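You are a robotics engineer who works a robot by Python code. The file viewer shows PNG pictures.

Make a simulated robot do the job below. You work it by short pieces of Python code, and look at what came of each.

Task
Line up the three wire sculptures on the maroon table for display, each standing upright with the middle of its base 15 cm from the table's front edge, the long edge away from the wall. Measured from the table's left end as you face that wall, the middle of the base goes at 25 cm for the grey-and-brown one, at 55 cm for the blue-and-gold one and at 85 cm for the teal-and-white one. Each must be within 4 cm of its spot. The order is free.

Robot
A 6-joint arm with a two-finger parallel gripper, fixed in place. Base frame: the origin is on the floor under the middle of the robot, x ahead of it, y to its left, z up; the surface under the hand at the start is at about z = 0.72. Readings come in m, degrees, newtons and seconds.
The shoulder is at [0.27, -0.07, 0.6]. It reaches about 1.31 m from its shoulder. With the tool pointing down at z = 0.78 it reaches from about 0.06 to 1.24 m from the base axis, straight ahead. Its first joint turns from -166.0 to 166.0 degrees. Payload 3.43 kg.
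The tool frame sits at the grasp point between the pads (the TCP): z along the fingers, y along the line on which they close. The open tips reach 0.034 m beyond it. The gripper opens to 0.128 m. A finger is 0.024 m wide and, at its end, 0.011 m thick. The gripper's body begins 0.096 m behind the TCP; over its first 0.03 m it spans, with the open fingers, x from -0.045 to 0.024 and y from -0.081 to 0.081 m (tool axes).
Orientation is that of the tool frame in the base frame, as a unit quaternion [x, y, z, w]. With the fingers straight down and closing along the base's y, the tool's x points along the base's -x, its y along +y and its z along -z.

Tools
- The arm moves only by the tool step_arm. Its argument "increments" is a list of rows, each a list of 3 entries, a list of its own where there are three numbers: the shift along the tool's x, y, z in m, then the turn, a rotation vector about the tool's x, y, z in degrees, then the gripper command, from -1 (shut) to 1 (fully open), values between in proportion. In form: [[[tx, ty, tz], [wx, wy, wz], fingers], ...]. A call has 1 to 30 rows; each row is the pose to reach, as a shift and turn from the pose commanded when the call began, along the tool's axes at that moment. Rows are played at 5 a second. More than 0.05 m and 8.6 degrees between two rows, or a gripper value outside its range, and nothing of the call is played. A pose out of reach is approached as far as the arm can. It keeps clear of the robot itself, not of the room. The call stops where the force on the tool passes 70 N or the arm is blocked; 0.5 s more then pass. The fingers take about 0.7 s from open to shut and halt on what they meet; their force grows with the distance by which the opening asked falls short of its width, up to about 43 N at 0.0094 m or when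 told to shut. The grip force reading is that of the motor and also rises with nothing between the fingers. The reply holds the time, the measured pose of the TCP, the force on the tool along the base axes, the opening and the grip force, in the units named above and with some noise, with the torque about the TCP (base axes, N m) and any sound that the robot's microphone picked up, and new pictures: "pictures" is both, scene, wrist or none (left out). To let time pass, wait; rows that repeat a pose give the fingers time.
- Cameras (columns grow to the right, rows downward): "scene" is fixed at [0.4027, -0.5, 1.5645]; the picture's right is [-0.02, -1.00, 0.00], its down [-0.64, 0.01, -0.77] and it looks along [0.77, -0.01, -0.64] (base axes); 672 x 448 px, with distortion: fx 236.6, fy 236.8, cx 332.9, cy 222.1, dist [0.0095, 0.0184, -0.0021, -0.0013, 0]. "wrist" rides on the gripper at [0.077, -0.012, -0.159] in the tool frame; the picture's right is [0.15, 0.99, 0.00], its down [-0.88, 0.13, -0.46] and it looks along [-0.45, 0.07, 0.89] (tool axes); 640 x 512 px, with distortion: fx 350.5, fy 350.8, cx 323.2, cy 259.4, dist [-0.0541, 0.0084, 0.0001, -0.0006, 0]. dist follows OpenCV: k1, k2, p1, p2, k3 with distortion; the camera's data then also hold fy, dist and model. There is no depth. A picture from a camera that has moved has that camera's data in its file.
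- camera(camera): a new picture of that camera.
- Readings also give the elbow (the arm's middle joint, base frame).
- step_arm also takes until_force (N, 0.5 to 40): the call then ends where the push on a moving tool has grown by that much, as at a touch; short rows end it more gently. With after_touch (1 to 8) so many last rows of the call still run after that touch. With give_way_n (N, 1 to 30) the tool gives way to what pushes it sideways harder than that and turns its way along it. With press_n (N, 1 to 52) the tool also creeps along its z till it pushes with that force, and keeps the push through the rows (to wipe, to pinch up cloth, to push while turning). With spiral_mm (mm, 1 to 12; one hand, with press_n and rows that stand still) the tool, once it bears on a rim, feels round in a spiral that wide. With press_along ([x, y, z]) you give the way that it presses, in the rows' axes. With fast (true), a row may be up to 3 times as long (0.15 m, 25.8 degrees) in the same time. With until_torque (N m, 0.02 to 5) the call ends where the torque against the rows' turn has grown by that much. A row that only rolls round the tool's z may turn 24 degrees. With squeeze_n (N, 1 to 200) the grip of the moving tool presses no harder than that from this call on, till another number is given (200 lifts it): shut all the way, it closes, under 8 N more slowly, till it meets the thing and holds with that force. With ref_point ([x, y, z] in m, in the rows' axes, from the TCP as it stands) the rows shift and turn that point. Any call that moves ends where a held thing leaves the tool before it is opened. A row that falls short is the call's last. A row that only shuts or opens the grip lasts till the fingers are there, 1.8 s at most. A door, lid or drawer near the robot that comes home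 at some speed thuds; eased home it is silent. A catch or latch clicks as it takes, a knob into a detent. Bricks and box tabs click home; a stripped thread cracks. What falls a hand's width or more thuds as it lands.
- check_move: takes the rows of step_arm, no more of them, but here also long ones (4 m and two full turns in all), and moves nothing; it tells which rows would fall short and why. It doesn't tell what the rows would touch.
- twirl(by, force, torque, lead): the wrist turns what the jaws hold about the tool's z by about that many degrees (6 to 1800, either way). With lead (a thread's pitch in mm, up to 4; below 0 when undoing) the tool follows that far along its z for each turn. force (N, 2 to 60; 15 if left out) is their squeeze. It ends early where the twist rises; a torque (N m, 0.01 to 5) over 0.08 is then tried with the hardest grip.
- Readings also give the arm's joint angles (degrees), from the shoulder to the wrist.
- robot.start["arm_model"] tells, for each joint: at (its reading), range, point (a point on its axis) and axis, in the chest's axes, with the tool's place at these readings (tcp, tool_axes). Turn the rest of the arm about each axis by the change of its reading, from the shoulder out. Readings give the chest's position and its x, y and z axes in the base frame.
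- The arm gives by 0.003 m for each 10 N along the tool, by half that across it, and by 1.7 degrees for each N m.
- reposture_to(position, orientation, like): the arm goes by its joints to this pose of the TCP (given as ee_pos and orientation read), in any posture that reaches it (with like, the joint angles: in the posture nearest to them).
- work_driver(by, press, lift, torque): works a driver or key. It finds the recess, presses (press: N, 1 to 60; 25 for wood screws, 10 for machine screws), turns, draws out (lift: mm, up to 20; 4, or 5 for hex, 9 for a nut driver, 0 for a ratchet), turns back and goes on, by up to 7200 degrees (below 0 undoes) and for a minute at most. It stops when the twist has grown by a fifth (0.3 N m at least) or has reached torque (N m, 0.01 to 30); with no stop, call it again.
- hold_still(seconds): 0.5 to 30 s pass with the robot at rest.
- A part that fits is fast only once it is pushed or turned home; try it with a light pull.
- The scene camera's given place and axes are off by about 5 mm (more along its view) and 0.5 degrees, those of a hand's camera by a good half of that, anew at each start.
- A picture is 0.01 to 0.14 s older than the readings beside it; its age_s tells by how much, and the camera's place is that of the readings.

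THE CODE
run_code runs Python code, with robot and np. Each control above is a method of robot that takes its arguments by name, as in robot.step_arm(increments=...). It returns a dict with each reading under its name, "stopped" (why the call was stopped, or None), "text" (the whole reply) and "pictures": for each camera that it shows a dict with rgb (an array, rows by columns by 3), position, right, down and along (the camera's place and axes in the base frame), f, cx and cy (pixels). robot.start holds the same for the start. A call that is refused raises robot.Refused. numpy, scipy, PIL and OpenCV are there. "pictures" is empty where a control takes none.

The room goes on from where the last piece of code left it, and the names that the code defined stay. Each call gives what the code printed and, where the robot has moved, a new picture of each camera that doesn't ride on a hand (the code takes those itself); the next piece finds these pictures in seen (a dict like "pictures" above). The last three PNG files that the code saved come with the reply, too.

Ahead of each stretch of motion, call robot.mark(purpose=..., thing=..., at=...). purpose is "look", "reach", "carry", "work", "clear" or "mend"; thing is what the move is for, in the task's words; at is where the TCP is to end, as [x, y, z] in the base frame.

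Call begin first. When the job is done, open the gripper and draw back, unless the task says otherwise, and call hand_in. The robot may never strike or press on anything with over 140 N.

Request:
begin()

```text
The code runs in /workdir/runs/start0.
time_s: 0.0
ee_pos: [0.6739, -0.1145, 1.1317]
orientation: [0.0, 1.0, 0.0, -0.002]
contact_force: [1.0, 0.2, 0.4]
moment: [0.02, -0.02, -0.04]
finger_gap: 0.1281
gripper_force: 0.0
joint angles: [6.2, -8.2, 0.0, 77.9, 0.0, 110.3, -6.2]
elbow: [0.2318, -0.0644, 1.1733]
chest position: [0.2709, -0.0, 0.5992]
chest axes: [[1.0, -0.0002, -0.0013], [0.0002, 1.0, 0.0008], [0.0013, -0.0008, 1.0]]
at 0 s; pictures: scene
```

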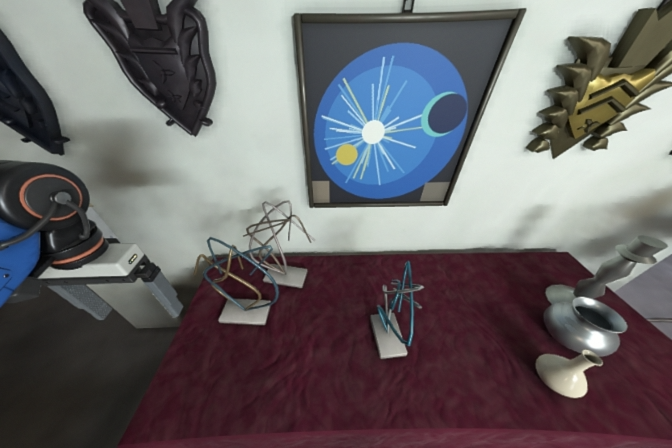

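```python
import cv2, json
from PIL import Image
print({k:(v if k not in('pictures',) else list(v.keys())) for k,v in robot.start.items()})
s=robot.camera(camera='scene'); w=robot.camera(camera='wrist')
print(s.keys())
S0=s['pictures']['scene']; W0=w['pictures']['wrist']
print({k:v for k,v in S0.items() if k!='rgb'}); print({k:v for k,v in W0.items() if k!='rgb'})
Image.fromarray(S0['rgb']).resize((1344*1,896),Image.LANCZOS).save('s0.png')
Image.fromarray(W0['rgb']).resize((1280,1024),Image.LANCZOS).save('w0.png')
```

```text
{'stopped': None, 'text': 'time_s: 0.0\nee_pos: [0.6739, -0.1145, 1.1317]\norientation: [0.0, 1.0, 0.0, -0.002]\ncontact_force: [1.0, 0.2, 0.4]\nmoment: [0.02, -0.02, -0.04]\nfinger_gap: 0.1281\ngripper_force: 0.0\njoint angles: [6.2, -8.2, 0.0, 77.9, 0.0, 110.3, -6.2]\nelbow: [0.2318, -0.0644, 1.1733]\nchest position: [0.2709, -0.0, 0.5992]\nchest axes: [[1.0, -0.0002, -0.0013], [0.0002, 1.0, 0.0008], [0.0013, -0.0008, 1.0]]', 'time_s': 0.0, 'ee_pos': [0.6739, -0.1145, 1.1317], 'orientation': [0.0, 1.0, 0.0, -0.002], 'contact_force': [1.0, 0.2, 0.4], 'moment': [0.02, -0.02, -0.04], 'finger_gap': 0.1281, 'gripper_force': 0.0, 'joint angles': [6.2, -8.2, 0.0, 77.9, 0.0, 110.3, -6.2], 'elbow': [0.2318, -0.0644, 1.1733], 'chest position': [0.2709, -0.0, 0.5992], 'chest axes': [[1.0, -0.0002, -0.0013], [0.0002, 1.0, 0.0008], [0.0013, -0.0008, 1.0]], 'pictures': ['scene', 'wrist'], 'arm_model': {'at': [6.2, -8.15, 0.0, 77.87, 0.0, 110.26, -6.19], 'range': [[-164.0, 164.0], [-84.0, 118.0], [0.0, 0.0], [2.0, 147.0], [-164.0, 164.0], [-115.0, 115.0], [-172.0, 172.0]], 'point': [[-0.0006, -0.0697, -0.1634], [-0.0008, -0.0695, 0.0016], [-0.0252, -0.0668, 0.1716], [-0.0381, -0.0651, 0.5745], [0.0918, -0.0792, 0.6709], [0.4008, -0.1127, 0.7863], [0.401, -0.1127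, 0.7163]], 'axis': [[0.0013, -0.0008, -1.0], [0.108, 0.9941, -0.0006], [0.0, 0.0, 0.0], [0.108, 0.9941, -0.0006], [0.9321, -0.101, 0.3479], [0.108, 0.9941, -0.0007], [0.0017, -0.0009, -1.0]], 'slides': [False, False, False, False, False, False, False], 'tcp': [0.4013, -0.1129, 0.5353], 'tool_axes': [[-1.0, 0.0001, -0.0017], [0.0001, 1.0, -0.0009], [0.0017, -0.0009, -1.0]]}}
dict_keys(['stopped', 'text', 'taken', 'pictures'])
{'position': array([ 0.4027, -0.5   ,  1.5645]), 'right': array([-0.0151, -0.9999,  0.    ]), 'down': array([-0.6405,  0.0096, -0.7679]), 'along': array([ 0.7678, -0.0116, -0.6406]), 'f': 236.6, 'cx': 332.9, 'cy': 222.1, 'fy': 236.8, 'dist': array([ 0.0095,  0.0184, -0.0021, -0.0013,  0.    ]), 'model': 'radial', 'age_s': 0.026}
{'position': array([ 0.5975, -0.1265,  1.2895]), 'right': array([-1.475e-01,  9.891e-01,  7.000e-04]), 'down': array([0.8807, 0.1309, 0.4552]), 'along': array([ 0.4501,  0.0677, -0.8903]), 'f': 350.5, 'cx': 323.2, 'cy': 259.4, 'fy': 350.8, 'dist': array([-0.0541,  0.0084,  0.0001, -0.0006,  0.    ]), 'model': 'radial', 'age_s': 0.036}
at 0 s; pictures: s0.png, w0.png
```

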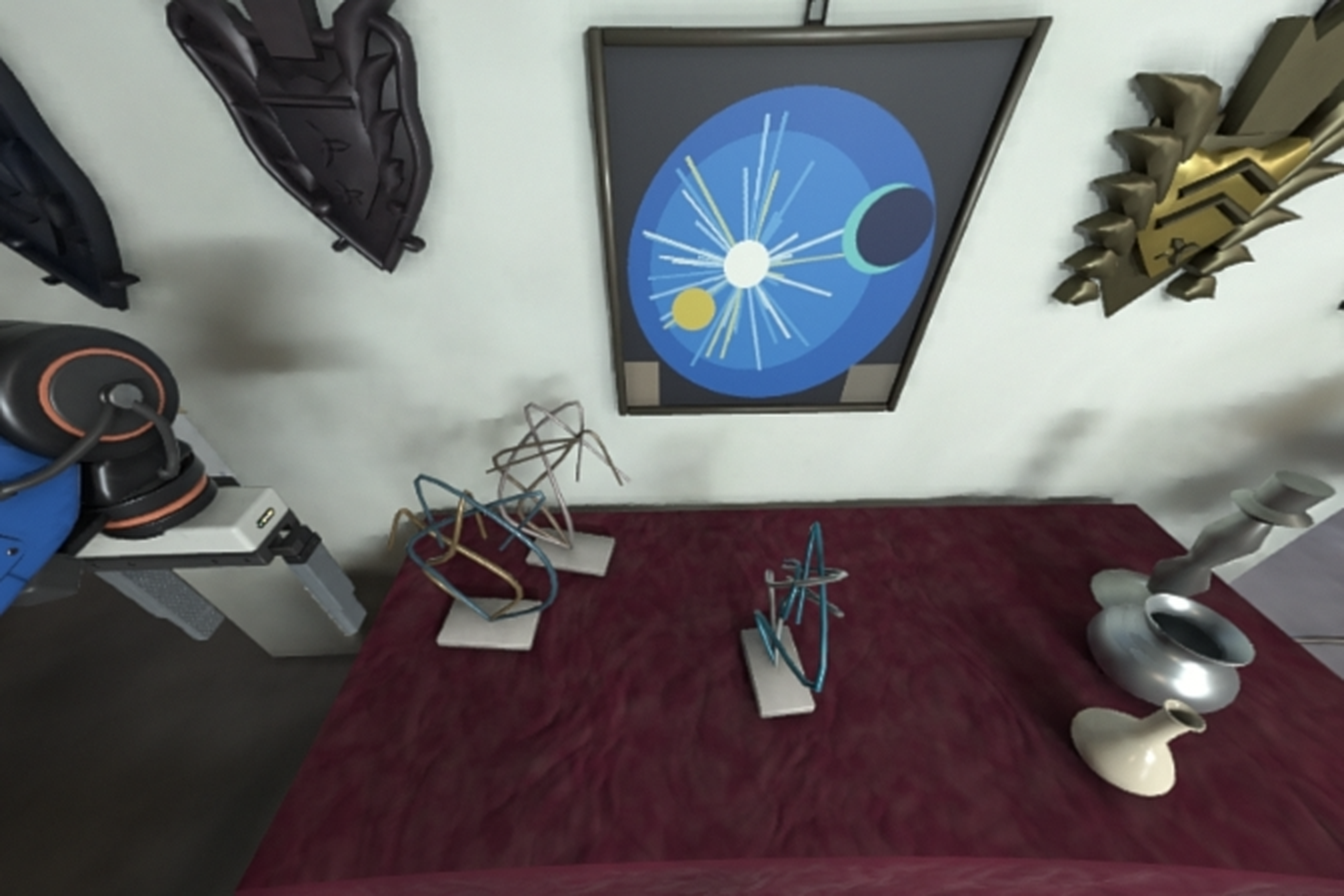

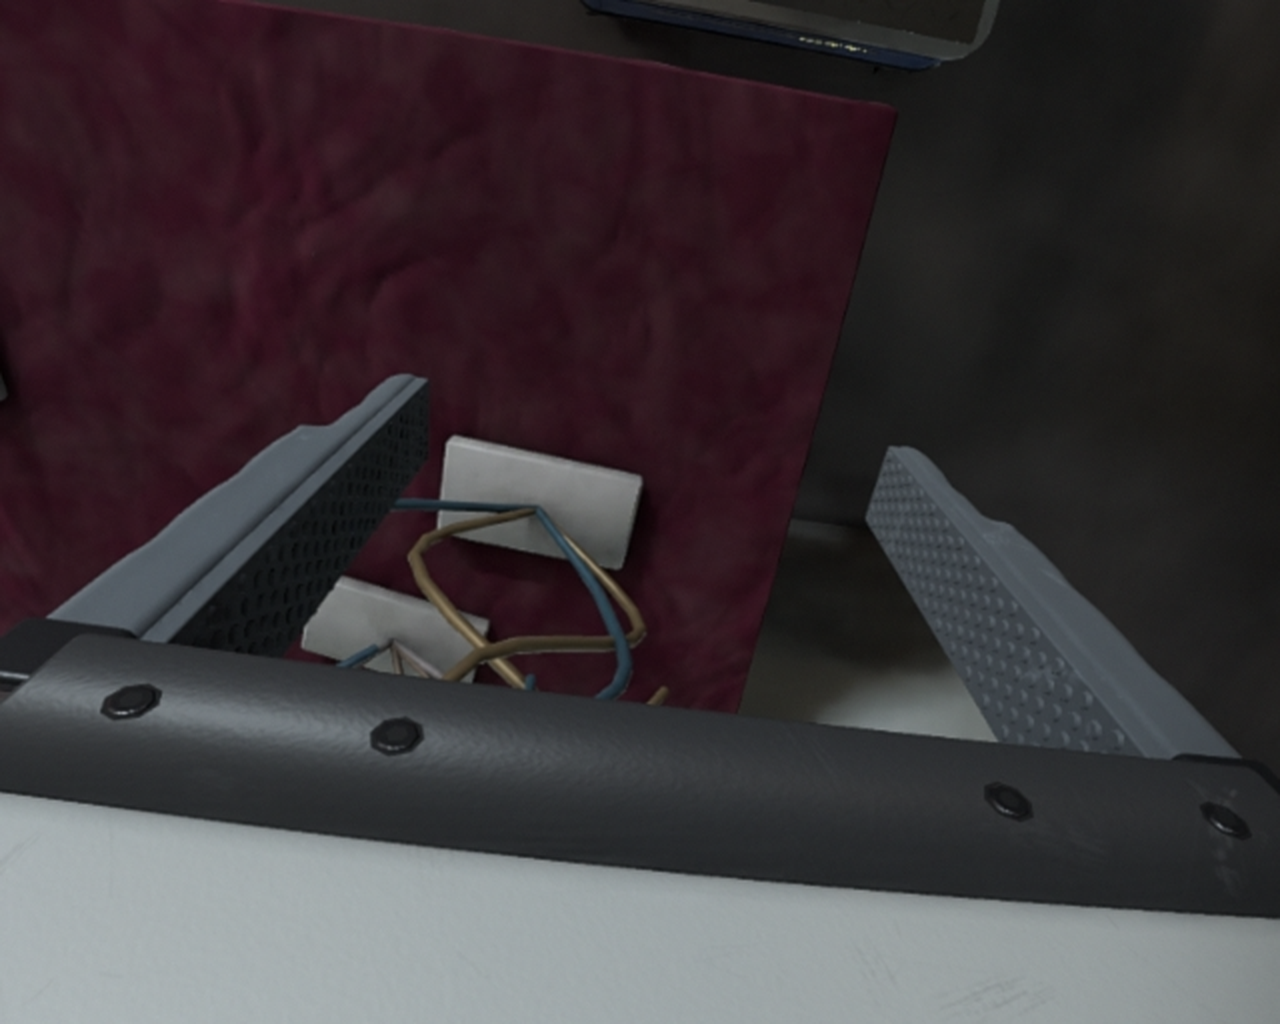

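```python
from scipy.spatial.transform import Rotation as Rot
def K(c): return np.array([[c['f'],0,c['cx']],[0,c.get('fy',c['f']),c['cy']],[0,0,1.]])
def Rc(c): return np.array([c['right'],c['down'],c['along']],float)
def ray(c,uv):
    p=cv2.undistortPoints(np.array(uv,float).reshape(-1,1,2),K(c),np.array(c['dist'],float)).reshape(-1,2)
    d=np.c_[p,np.ones(len(p))]@Rc(c)
    return d/np.linalg.norm(d,axis=1,keepdims=True)
def onz(c,uv,z):
    d=ray(c,uv); o=np.array(c['position'])
    return o+d*((z-o[2])/d[:,2])[:,None]
def proj(c,P):
    Q=(np.array(P,float).reshape(-1,3)-c['position'])@Rc(c).T
    return cv2.projectPoints(Q,np.zeros(3),np.zeros(3),K(c),np.array(c['dist'],float))[0].reshape(-1,2)
def tri(obs):
    A=np.zeros((3,3));b=np.zeros(3)
    for c,uv in obs:
        d=ray(c,uv)[0];M=np.eye(3)-np.outer(d,d);A+=M;b+=M@c['position']
    P=np.linalg.solve(A,b)
    return P,[np.round(proj(c,P)[0]-uv,1) for c,uv in obs]
def avg(cam,n=8):
    L=[robot.camera(camera=cam)['pictures'][cam] for i in range(n)]
    c=dict(L[-1]); c['rgb']=np.mean([l['rgb'].astype(float) for l in L],0).round().astype(np.uint8)
    for k in ('position','right','down','along'): c[k]=np.mean([l[k] for l in L],0)
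    return c
def crop(c,x0,y0,x1,y1,s,name,gam=1.0,pts=None,step=10,lines=None):
    im=c['rgb'][y0:y1,x0:x1]
    im=(255*(im/255.)**gam).astype(np.uint8)
    im=cv2.resize(im,None,fx=s,fy=s,interpolation=cv2.INTER_CUBIC)
    f=lambda u,v:(int(round((u-x0+.5)*s-.5)),int(round((v-y0+.5)*s-.5)))
    for u in range((x0//step+1)*step,x1,step):
        X=f(u,0)[0]; cv2.line(im,(X,0),(X,8),(255,255,0),1); cv2.putText(im,str(u),(X-12,20),0,.38,(255,255,0),1)
    for v in range((y0//step+1)*step,y1,step):
        Y=f(0,v)[1]; cv2.line(im,(0,Y),(8,Y),(255,255,0),1); cv2.putText(im,str(v),(10,Y+4),0,.38,(255,255,0),1)
    if pts is not None:
        for p in pts: cv2.circle(im,f(*p),3,(0,255,0),1)
    if lines is not None:
        for L in lines:
            for a,b in zip(L[:-1],L[1:]): cv2.line(im,f(*a),f(*b),(0,255,0),1)
    Image.fromarray(im).save(name)
S0=avg('scene',12);W0=avg('wrist',12)
crop(S0,185,190,325,335,8,'a.png',.8)
crop(S0,350,250,450,370,9,'b.png',.8)
crop(W0,130,190,350,370,6,'c.png',.7)
```

```text
at 0 s; pictures: a.png, b.png, c.png
```

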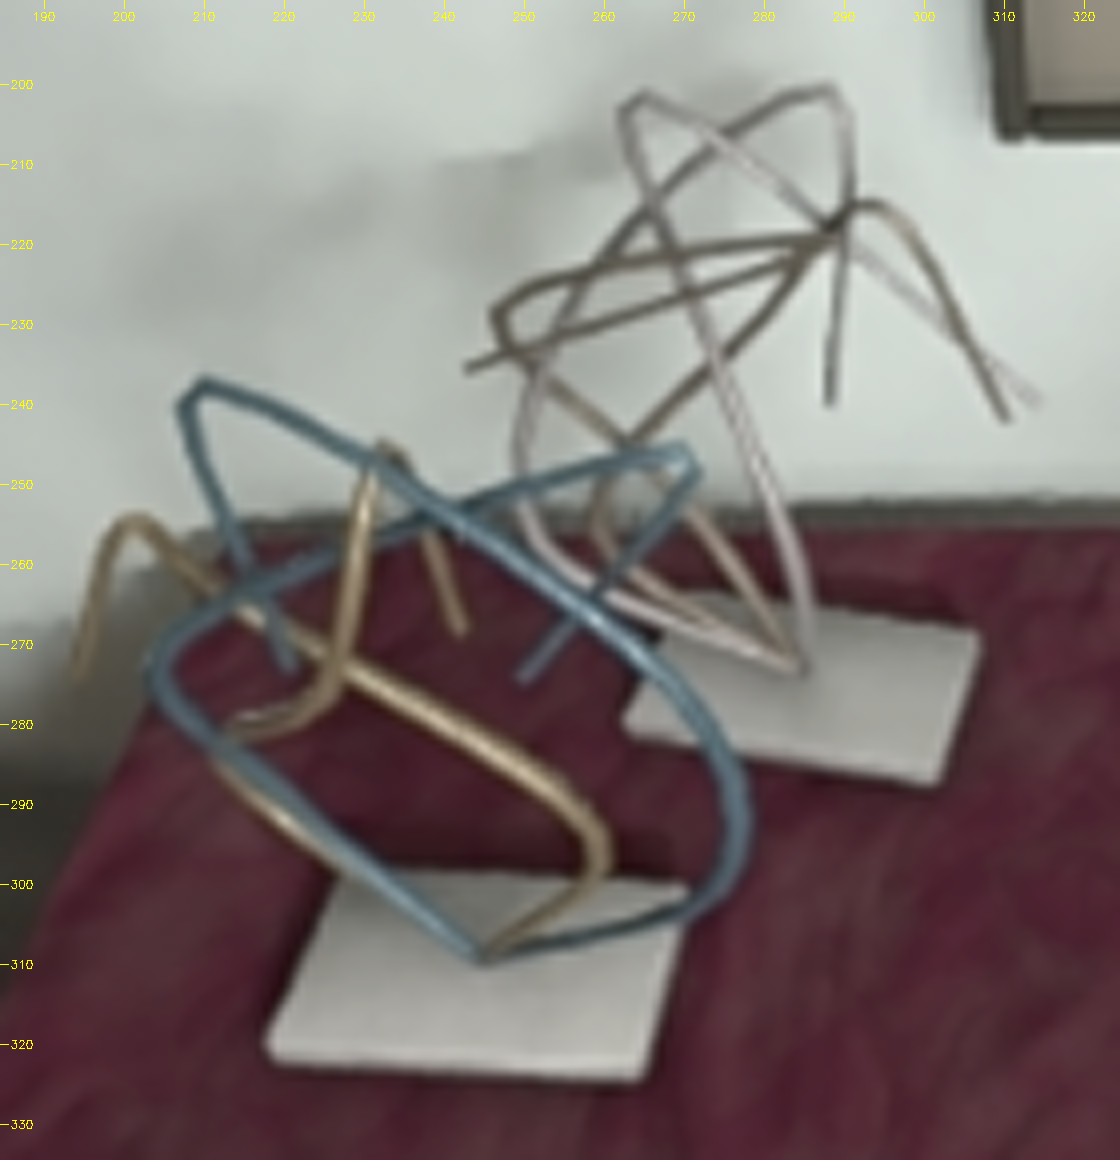

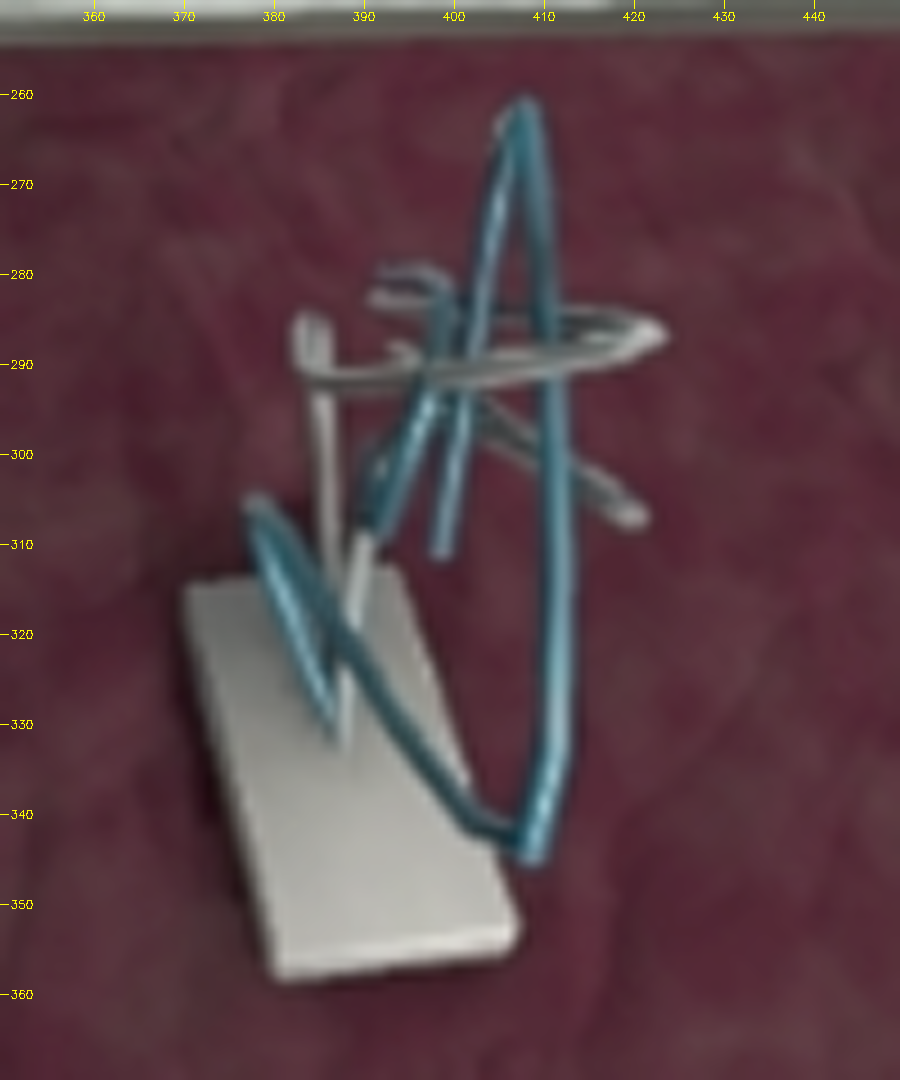

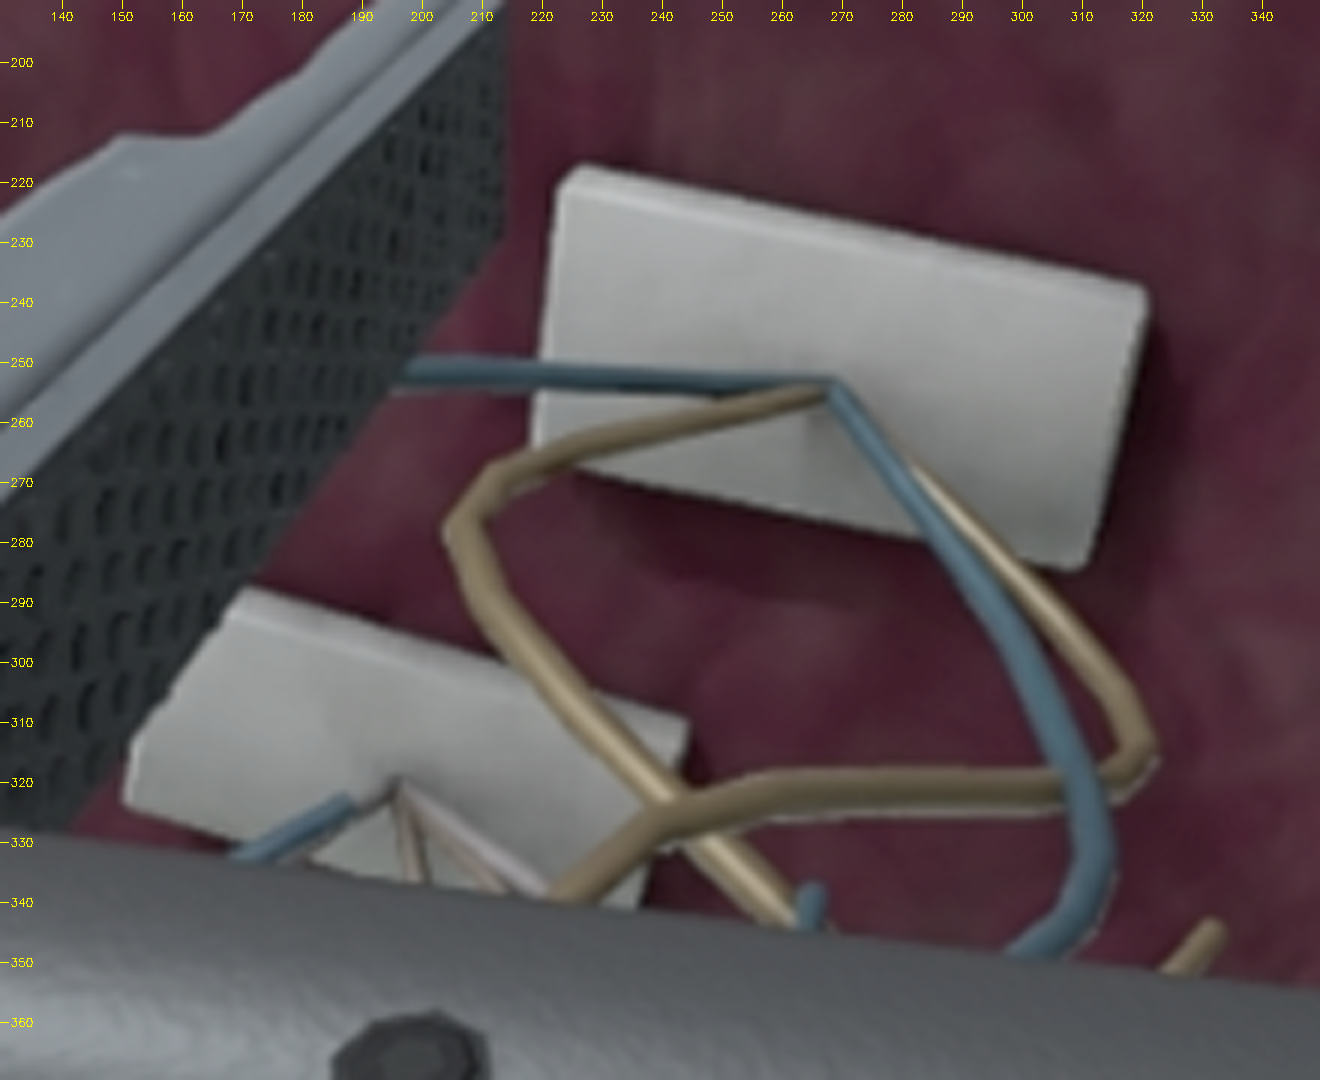

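```python
def cp(x0,y0,s): return lambda X,Y:np.array([x0+(X+.5)/s-.5,y0+(Y+.5)/s-.5])
a=cp(185,190,8);b=cp(350,250,9);c=cp(130,190,6)
for n,p,q in [('FL',(265,1043),(1148,305)),('FR',(645,1063),(558,185)),('BR',(690,886),(530,460)),('BL',(340,868),(1085,572)),('ctr',(483,960),(832,388)),('FLb',(272,1064),(1143,287)),('FRb',(642,1083),(578,164)),('g ctr',(803,672),(397,785)),('gFL',(622,718),(688,735)),('gBR',(982,632),(122,802))]:
    print(n,*tri([(S0,a(*p)),(W0,c(*q))]))
crop(W0,0,0,640,400,2,'a.png',.6,step=20)
crop(S0,100,230,672,448,3,'b.png',.6,step=20)
```

```text
FL [ 0.83701074 -0.09477001  0.74962117] [array([-0.2,  0.4]), array([-0.3,  0.8])]
FR [ 0.82958481 -0.26265229  0.7389724 ] [array([-0.1,  0.4]), array([-0.3,  0.8])]
BR [ 0.91522917 -0.26776194  0.74449953] [array([-0. ,  0.3]), array([-0.2,  0.6])]
BL [ 0.92305856 -0.100804    0.75355183] [array([-0. ,  0.2]), array([-0.1,  0.3])]
ctr [ 0.87572871 -0.18052521  0.74932535] [array([-0.1,  0.3]), array([-0.2,  0.5])]
FLb [ 0.83469317 -0.09606714  0.73877942] [array([ 0. , -0.1]), array([ 0. , -0.1])]
FRb [ 0.82680252 -0.25989146  0.72726725] [array([-0.1,  0.3]), array([-0.2,  0.5])]
g ctr [ 1.0350042  -0.30652697  0.75349295] [array([0. , 0.4]), array([-0.2,  0.9])]
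gFL [ 1.0071759  -0.2163167   0.74951569] [array([-0.,  1.]), array([-0.3,  2.1])]
gBR [ 1.06315411 -0.39885084  0.74742561] [array([0. , 0.8]), array([-0.3,  1.7])]
at 0 s; pictures: a.png, b.png
```

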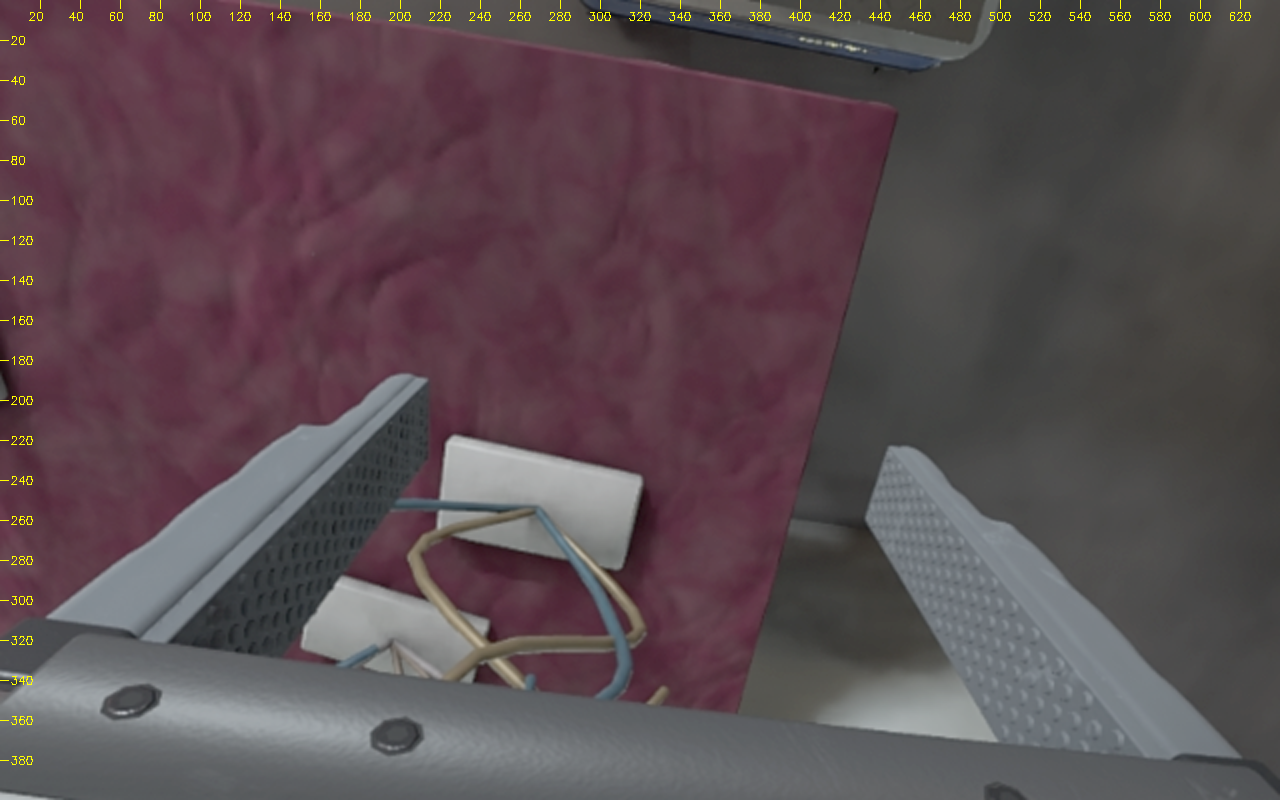

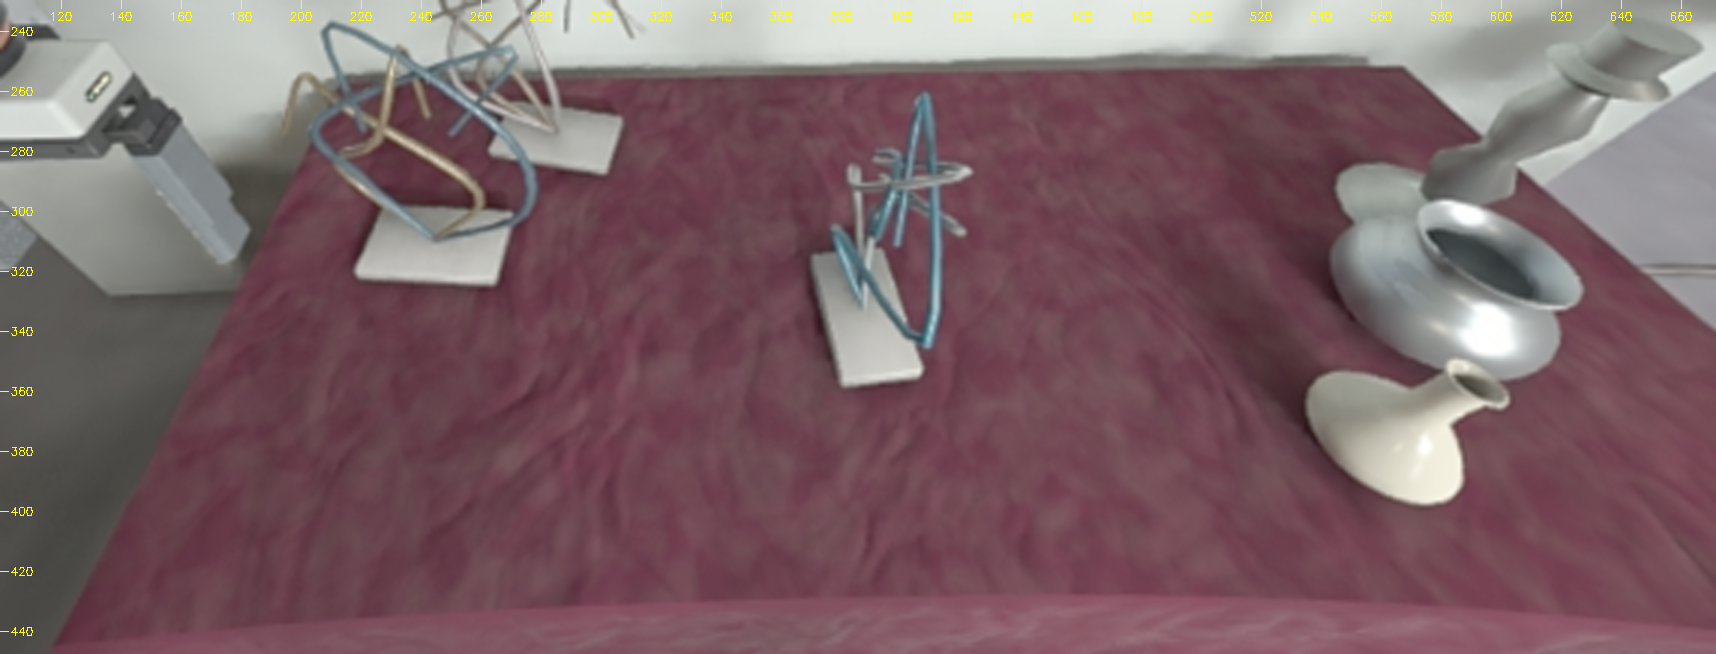

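```python
def ortho(c,z,name,x0=.45,x1=1.25,y0=.15,y1=-1.05,res=.001,gam=.6,marks=()):
    xs=np.arange(x1,x0,-res);ys=np.arange(y0,y1,-res)
    X,Y=np.meshgrid(xs,ys,indexing='ij')
    P=np.c_[X.ravel(),Y.ravel(),np.full(X.size,z)]
    Q=(P-c['position'])@Rc(c).T
    x=Q[:,0]/Q[:,2];y=Q[:,1]/Q[:,2];r2=x*x+y*y;k1,k2,p1,p2,k3=c['dist']
    g=1+k1*r2+k2*r2*r2
    u=c['f']*(x*g+2*p1*x*y+p2*(r2+2*x*x))+c['cx'];v=c['fy']*(y*g+p1*(r2+2*y*y)+2*p2*x*y)+c['cy']
    u[Q[:,2]<=0]=-10
    im=cv2.remap((255*(c['rgb']/255.)**gam).astype(np.uint8),u.reshape(X.shape).astype('f4'),v.reshape(X.shape).astype('f4'),cv2.INTER_CUBIC)
    for xx in np.arange(np.ceil(x0*10)/10,x1,.1):
        r=int(round((x1-xx)/res));cv2.line(im,(0,r),(im.shape[1],r),(90,160,90),1);cv2.putText(im,'%.1f'%xx,(2,r-2),0,.45,(255,255,0),1)
    for yy in np.arange(np.ceil(y1*10)/10,y0,.1):
        r=int(round((y0-yy)/res));cv2.line(im,(r,0),(r,im.shape[0]),(90,160,90),1);cv2.putText(im,'%.1f'%yy,(r+2,12),0,.45,(255,255,0),1)
    for m in marks: cv2.circle(im,(int(round((y0-m[1])/res)),int(round((x1-m[0])/res))),int(.04/res),(255,255,0),1)
    Image.fromarray(im).save(name)
sb=cp(100,230,3); wa=cp(0,0,2)
for z in (.72,.73,.74):
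    print(z)
    print('S left',onz(S0,[sb(52,645),sb(150,470),sb(240,290),sb(300,172)],z)[:,:2].round(3).tolist())
    print('S front',onz(S0,[sb(52,645),sb(400,612),sb(700,599),sb(1000,595),sb(1400,606),sb(1700,630)],z)[:,:2].round(3).tolist())
    print('S back',onz(S0,[sb(650,76),sb(1000,72),sb(1405,67)],z)[:,:2].round(3).tolist())
    print('W left',onz(W0,[wa(897,112),wa(845,325),wa(790,520),wa(740,710)],z)[:,:2].round(3).tolist())
    print('W front',onz(W0,[wa(893,106),wa(650,62),wa(440,29),wa(240,2)],z)[:,:2].round(3).tolist())
ortho(S0,.745,'a.png');ortho(W0,.745,'b.png')
```

```text
0.72
S left [[0.536, 0.047], [0.654, 0.044], [0.834, 0.047], [1.0, 0.046]]
S front [[0.536, 0.047], [0.54, -0.237], [0.541, -0.503], [0.542, -0.773], [0.543, -1.117], [0.546, -1.341]]
S back [[1.171, -0.433], [1.171, -0.992], [1.174, -1.626]]
W left [[0.535, 0.046], [0.688, 0.049], [0.867, 0.047], [1.096, 0.049]]
W front [[0.531, 0.042], [0.532, -0.134], [0.532, -0.279], [0.533, -0.417]]
0.73
S left [[0.534, 0.04], [0.651, 0.037], [0.829, 0.04], [0.993, 0.04]]
S front [[0.534, 0.04], [0.538, -0.24], [0.539, -0.503], [0.54, -0.77], [0.542, -1.11], [0.545, -1.331]]
S back [[1.162, -0.433], [1.162, -0.986], [1.165, -1.613]]
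W left [[0.536, 0.043], [0.687, 0.046], [0.862, 0.043], [1.088, 0.046]]
W front [[0.532, 0.039], [0.533, -0.133], [0.533, -0.277], [0.535, -0.412]]
0.74
S left [[0.533, 0.034], [0.648, 0.031], [0.824, 0.034], [0.986, 0.033]]
S front [[0.533, 0.034], [0.536, -0.243], [0.538, -0.503], [0.539, -0.767], [0.54, -1.102], [0.543, -1.321]]
S back [[1.153, -0.434], [1.152, -0.981], [1.155, -1.6]]
W left [[0.537, 0.04], [0.685, 0.043], [0.857, 0.04], [1.079, 0.042]]
W front [[0.534, 0.036], [0.534, -0.133], [0.535, -0.274], [0.536, -0.407]]
at 0 s; pictures: a.png, b.png
```

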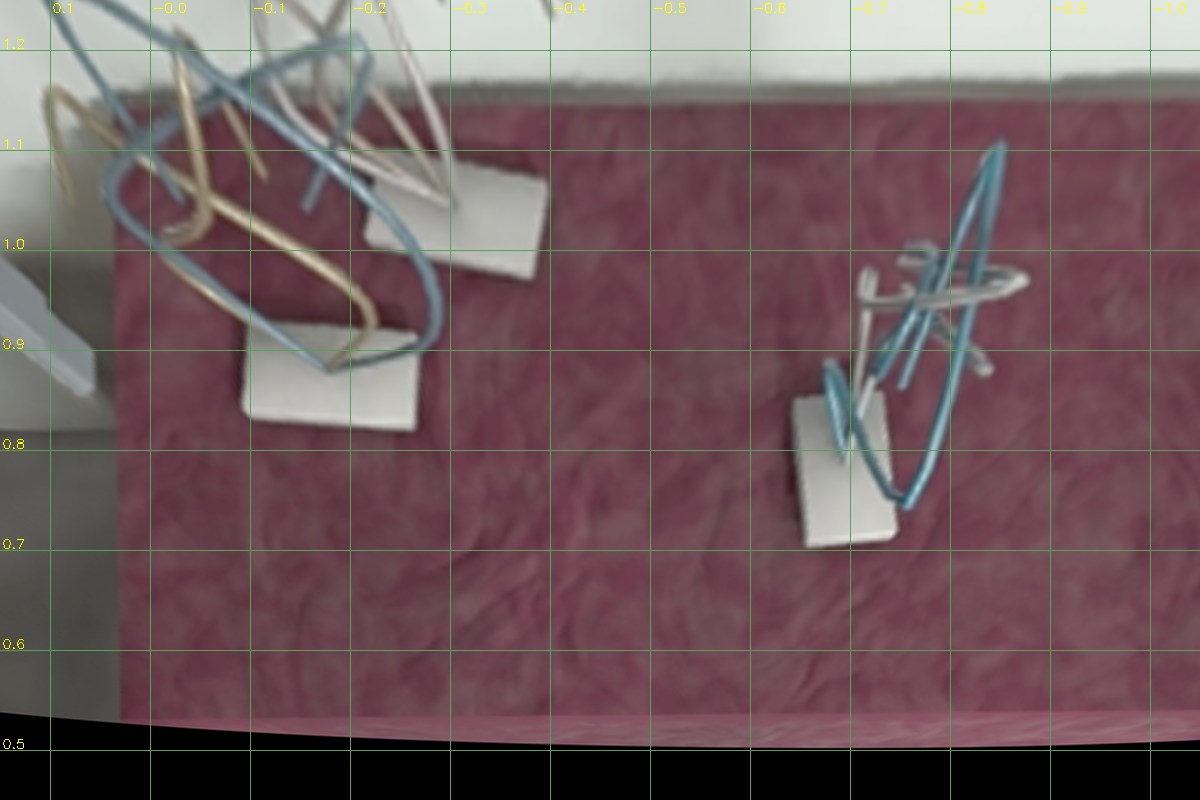

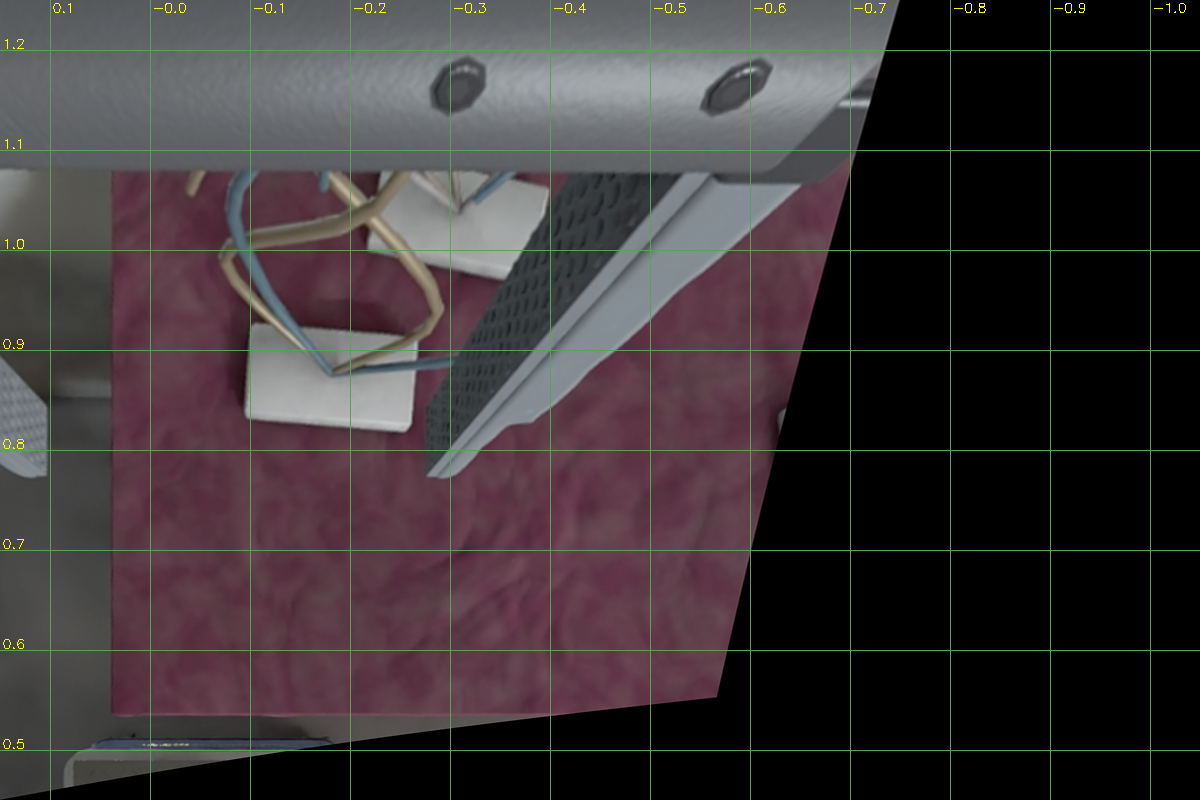

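```python
np.set_printoptions(precision=3,suppress=True,linewidth=150)
def dens(L,n=15):
    L=np.array(L,float);return np.vstack([np.linspace(p,q,n,endpoint=False) for p,q in zip(L[:-1],L[1:])]+[L[-1:]])
def epi(c1,L1,c2,L2):
    D=dens(L2);d2=ray(c2,D);B=c2['position']-c1['position']
    for p in L1:
        d1=ray(c1,p)[0];n=np.cross(B,d1);n/=np.linalg.norm(n);e=d2@n
        idx=np.where(e[:-1]*e[1:]<=0)[0]
        print('  ',[tri([(c1,p),(c2,D[i])])[0].round(3).tolist() for i in idx])
SB1=[a(*p) for p in [(483,960),(690,912),(728,880),(742,820),(730,760),(680,690),(600,625),(500,550),(380,470),(290,415),(205,383),(183,410),(210,490),(255,590),(293,675)]]
SB2=[a(*p) for p in [(483,960),(350,860),(230,755),(170,710),(155,675),(175,635),(260,580),(400,528),(520,490),(620,462),(680,450),(695,470),(640,545),(580,620),(520,685)]]
SG1=[a(*p) for p in [(483,960),(590,888),(603,855),(580,805),(500,755),(340,672),(240,605),(170,555),(135,523),(108,550),(90,630),(78,690)]]
SG2=[a(*p) for p in [(483,960),(350,872),(240,790),(210,750),(235,722),(300,715),(335,680),(355,580),(370,480),(385,445),(405,470),(440,560),(463,632)]]
for n,Wl,Sl in [('B1',[(600,380),(400,373)],SB1),('B2',[(920,510),(1010,640),(1075,780),(1095,860),(1075,920),(1020,955),(240,857)],SB2),('G1',[(600,440),(495,480),(462,530),(500,615),(580,715),(700,840),(790,920)],SG1),('G2',[(1000,560),(1120,695),(1140,750),(1100,785),(900,790),(760,795),(660,825),(560,900)],SG2)]:
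    print(n);epi(W0,[c(*p) for p in Wl],S0,Sl)
print(tri([(S0,SB2[-1]),(W0,c(350,803))]),tri([(S0,SB1[-1]),(W0,c(812,890))]),tri([(S0,SG1[-1]),(W0,c(1215,930))]))
crop(S0,0,150,200,340,5,'a.png',.7)
```

```text
B1
   [[0.848, -0.233, 0.812]]
   [[0.84, -0.275, 0.838]]
B2
   [[0.884, -0.149, 0.795]]
   [[0.894, -0.121, 0.836]]
   [[0.889, -0.103, 0.899]]
   [[0.882, -0.098, 0.936], [1.218, -0.065, 0.52]]
   [[0.879, -0.102, 0.96], [1.289, -0.066, 0.479]]
   [[0.875, -0.113, 0.976], [1.284, -0.092, 0.516]]
   [[0.756, -0.204, 1.109], [0.873, -0.261, 0.977]]
G1
   [[0.866, -0.232, 0.811]]
   [[0.867, -0.252, 0.837]]
   [[0.87, -0.255, 0.856]]
   [[0.881, -0.24, 0.875]]
   [[0.883, -0.214, 0.907]]
   [[0.883, -0.18, 0.944]]
   [[0.892, -0.159, 0.953], [0.794, -0.148, 1.066]]
G2
   [[0.896, -0.126, 0.795]]
   [[0.908, -0.091, 0.833]]
   [[0.907, -0.086, 0.861]]
   [[0.896, -0.096, 0.891]]
   [[0.852, -0.14, 0.96]]
   [[0.828, -0.162, 0.996]]
   [[0.847, -0.181, 0.984]]
   [[0.851, -0.195, 1.003]]
(array([ 0.87 , -0.246,  0.961]), [array([0., 0.]), array([-0.1,  0. ])]) (array([ 0.879, -0.155,  0.959]), [array([ 0. , -0.2]), array([-0. , -0.4])]) (array([ 0.875, -0.074,  0.959]), [array([-0. , -0.7]), array([-0. , -1.7])])
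at 0 s; pictures: a.png
```

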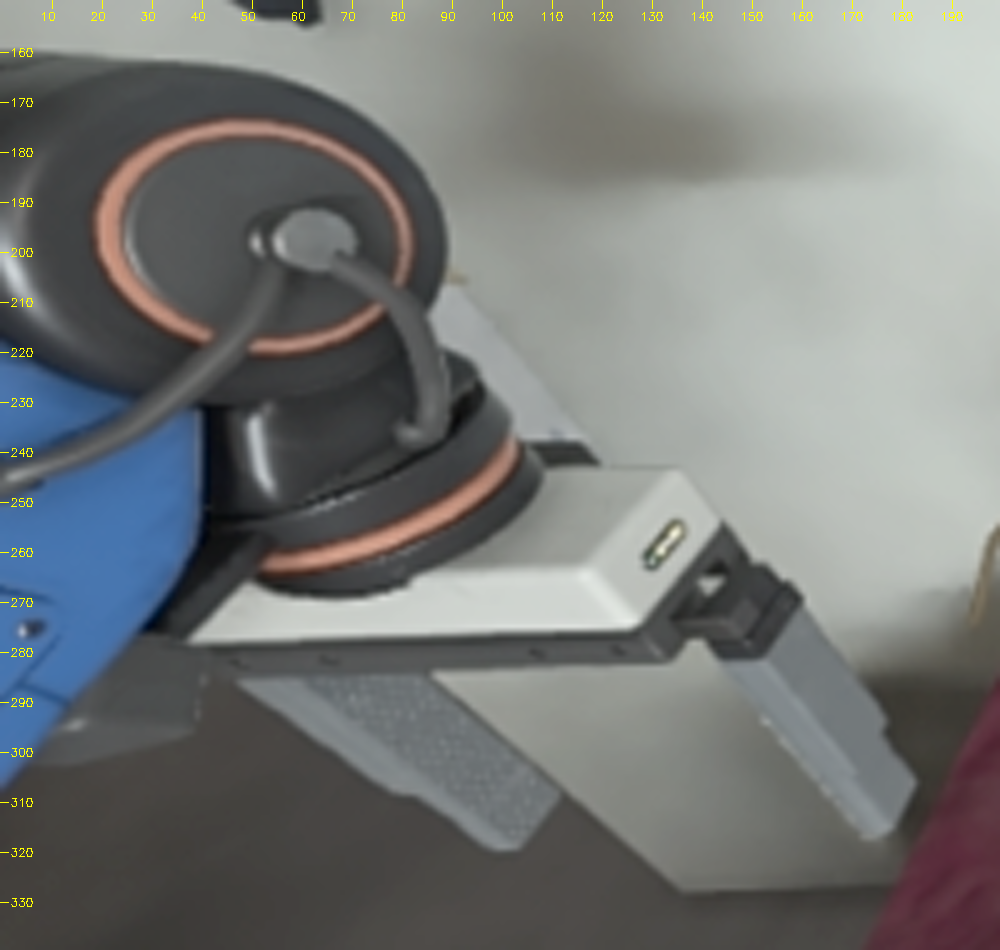

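```python
for n,L in [('B1',SB1),('B2',SB2),('G1',SG1),('G2',SG2)]:
    print(n,'end',onz(S0,[L[-1]],.96)); print(onz(S0,L[-8:-1],1.003)[:,:2].tolist().__repr__() if 0 else onz(S0,L[-8:-1],1.003)[:,:2].round(3).tolist())
from scipy.spatial.transform import Slerp
from scipy.interpolate import CubicSpline, PchipInterpolator
Rdown=Rot.from_quat([0,1,0,0])
def yawR(deg): return Rot.from_euler('z',deg,degrees=True)*Rdown
cmd={'p':np.array(robot.start['ee_pos']),'R':Rot.from_quat(robot.start['orientation']),'g':1.0}
def gap2g(w): return float(np.clip(2*w/0.128-1,-1,1))
def rows_from(Ps,Rs,Gs):
    Ri=cmd['R'].inv()
    return [[Ri.apply(p-cmd['p']).tolist(),(Ri*R).as_rotvec(degrees=True).tolist(),float(g)] for p,R,g in zip(Ps,Rs,Gs)]
def plan(way,R=None,g=None,v=.04,wmax=7.5,nmin=3,rs=(0,1),gs=(0,1),blend=.03):
    W=np.vstack([cmd['p']]+[np.array(w,float) for w in way])
    pts=[W[0]]
    for i in range(1,len(W)-1):
        d0=W[i-1]-W[i];d1=W[i+1]-W[i];l0=np.linalg.norm(d0);l1=np.linalg.norm(d1)
        A=W[i]+d0/l0*min(blend,l0*(.8 if i==1 else .5));B=W[i]+d1/l1*min(blend,l1*(.8 if i==len(W)-2 else .5))
        for t in np.linspace(0,1,12): pts.append((1-t)**2*A+2*t*(1-t)*W[i]+t*t*B)
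    pts.append(W[-1]);pts=np.array(pts)
    s=np.r_[0,np.cumsum(np.linalg.norm(np.diff(pts,axis=0),axis=1))];L=s[-1]
    R=cmd['R'] if R is None else R; g=cmd['g'] if g is None else g
    rv=(cmd['R'].inv()*R).as_rotvec();ang=np.degrees(np.linalg.norm(rv))
    n=int(max(nmin,np.ceil(1.5*L/v),np.ceil(1.5*ang/wmax/(rs[1]-rs[0]))))
    t=np.arange(1,n+1)/n;u=3*t*t-2*t**3
    Ps=np.c_[[np.interp(u*L,s,pts[:,k]) for k in range(3)]].T
    Rs=[cmd['R']*Rot.from_rotvec(rv*np.clip((x-rs[0])/(rs[1]-rs[0]),0,1)) for x in u]
    Gs=[g if x>=gs[0] else cmd['g'] for x in u]
    return Ps,Rs,Gs
def run(pl,**kw):
    global last
    Ps,Rs,Gs=pl
    r=robot.step_arm(increments=rows_from(Ps,Rs,Gs),**kw);last=r
    if r['stopped']: cmd.update(p=np.array(r['ee_pos']),R=Rot.from_quat(r['orientation']),g=Gs[-1])
    else: cmd.update(p=np.array(Ps[-1]),R=Rs[-1],g=Gs[-1])
    print(len(Ps),'rows; stopped:',r['stopped']);print('\n'.join(l for l in r['text'].split('\n') if not l.startswith('chest')))
    return r
```

```text
B1 end [[ 0.877 -0.156  0.96 ]]
[[0.903, -0.24], [0.947, -0.18], [0.979, -0.132], [1.0, -0.09], [0.983, -0.087], [0.937, -0.115], [0.884, -0.152]]
B2 end [[ 0.871 -0.246  0.96 ]]
[[0.915, -0.197], [0.935, -0.239], [0.95, -0.276], [0.956, -0.299], [0.945, -0.307], [0.905, -0.293], [0.868, -0.279]]
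G1 end [[ 0.872 -0.076  0.96 ]]
[[0.807, -0.265], [0.845, -0.197], [0.877, -0.149], [0.902, -0.113], [0.919, -0.093], [0.905, -0.088], [0.866, -0.098]]
G2 end [[ 0.898 -0.216  0.96 ]]
[[0.826, -0.189], [0.841, -0.196], [0.889, -0.188], [0.941, -0.177], [0.961, -0.177], [0.947, -0.19], [0.898, -0.218]]
at 0 s; pictures: none, as the robot has not moved
```

```python
def pose(pitch,yaw=0,roll=0): return Rot.from_euler('z',yaw,degrees=True)*Rot.from_euler('y',-pitch,degrees=True)*Rdown*Rot.from_euler('z',roll,degrees=True)
print(pose(35).as_matrix())
P=[0.745,-0.175,1.17]
pl=plan([P],R=pose(35))
print(robot.check_move(increments=rows_from(*pl))['text'])
robot.mark(purpose='reach',thing='blue-and-gold wire sculpture',at=P)
r=run(pl)
W1=avg('wrist',10);S1=avg('scene',10)
crop(W1,0,0,640,400,2,'a.png',.7,step=20)
```

```text
[[-0.819  0.     0.574]
 [ 0.     1.     0.   ]
 [-0.574  0.    -0.819]]
every row is in reach
8 rows; stopped: None
time_s: 2.7
ee_pos: [0.7436, -0.174, 1.1714]
orientation: [-0.001, 0.953, 0.002, 0.303]
contact_force: [-0.2, 0.3, -0.2]
moment: [-0.02, -0.01, 0.0]
finger_gap: 0.1281
gripper_force: 0.1
joint angles: [17.6, -14.2, 0.0, 83.7, 10.5, 76.8, -17.0]
elbow: [0.1794, -0.0406, 1.1664]
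joints allow a turn about the tool's z of: [180.0, -150.0]
at 3 s; pictures: scene, a.png
```

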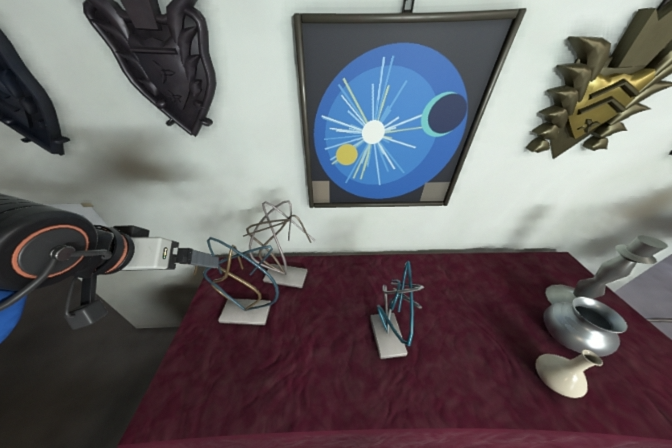

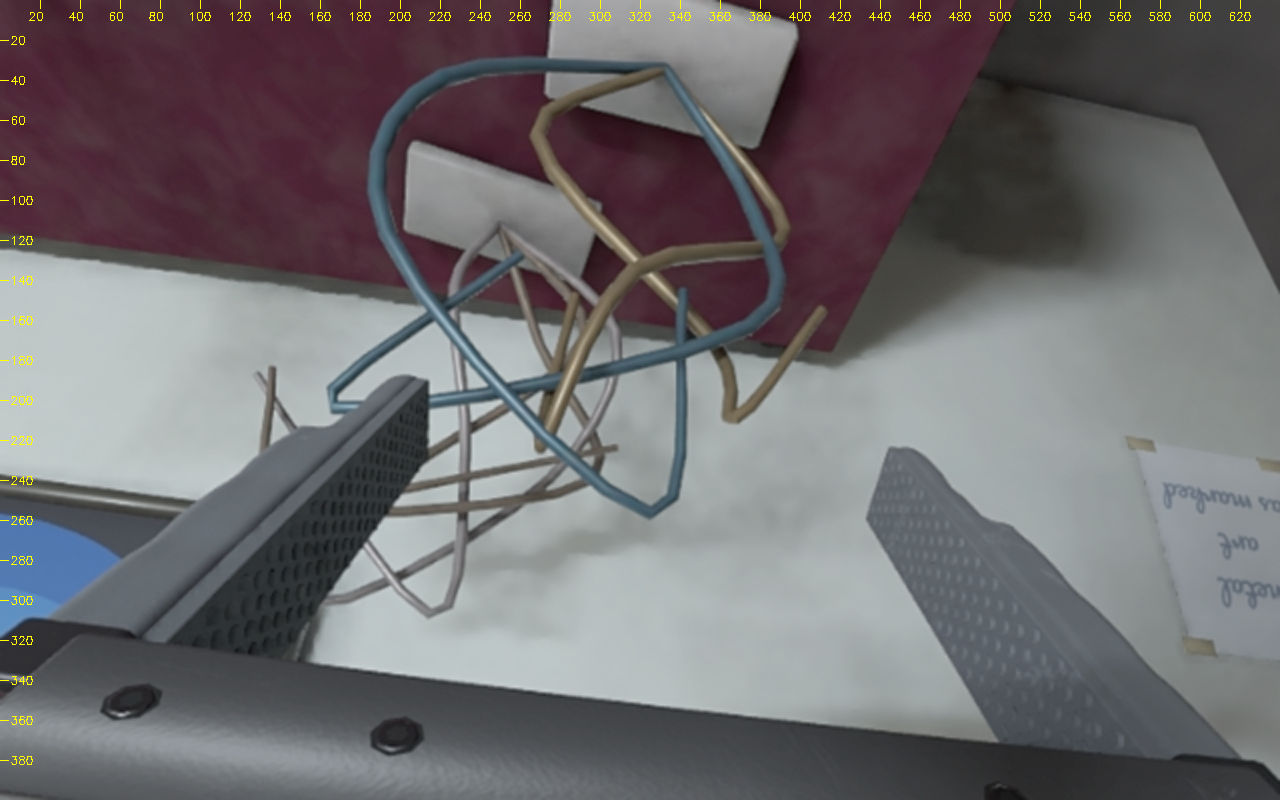

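```python
crop(W1,150,10,430,280,5,'a.png',.7)
crop(W1,115,60,325,320,5,'b.png',.7)
Image.fromarray(W1['rgb'][200:345,545:640][::-1,::-1]).resize((95*5,145*5),Image.BICUBIC).save('c.png')
print({k:v for k,v in W1.items() if k!='rgb'})
```

```text
{'position': array([ 0.589, -0.186,  1.256]), 'right': array([-0.123,  0.989, -0.082]), 'down': array([0.457, 0.13 , 0.88 ]), 'along': array([ 0.881,  0.071, -0.469]), 'f': 350.5, 'cx': 323.2, 'cy': 259.4, 'fy': 350.8, 'dist': array([-0.054,  0.008,  0.   , -0.001,  0.   ]), 'model': 'radial', 'age_s': 0.051}
at 3 s; pictures: a.png, b.png, c.png
```

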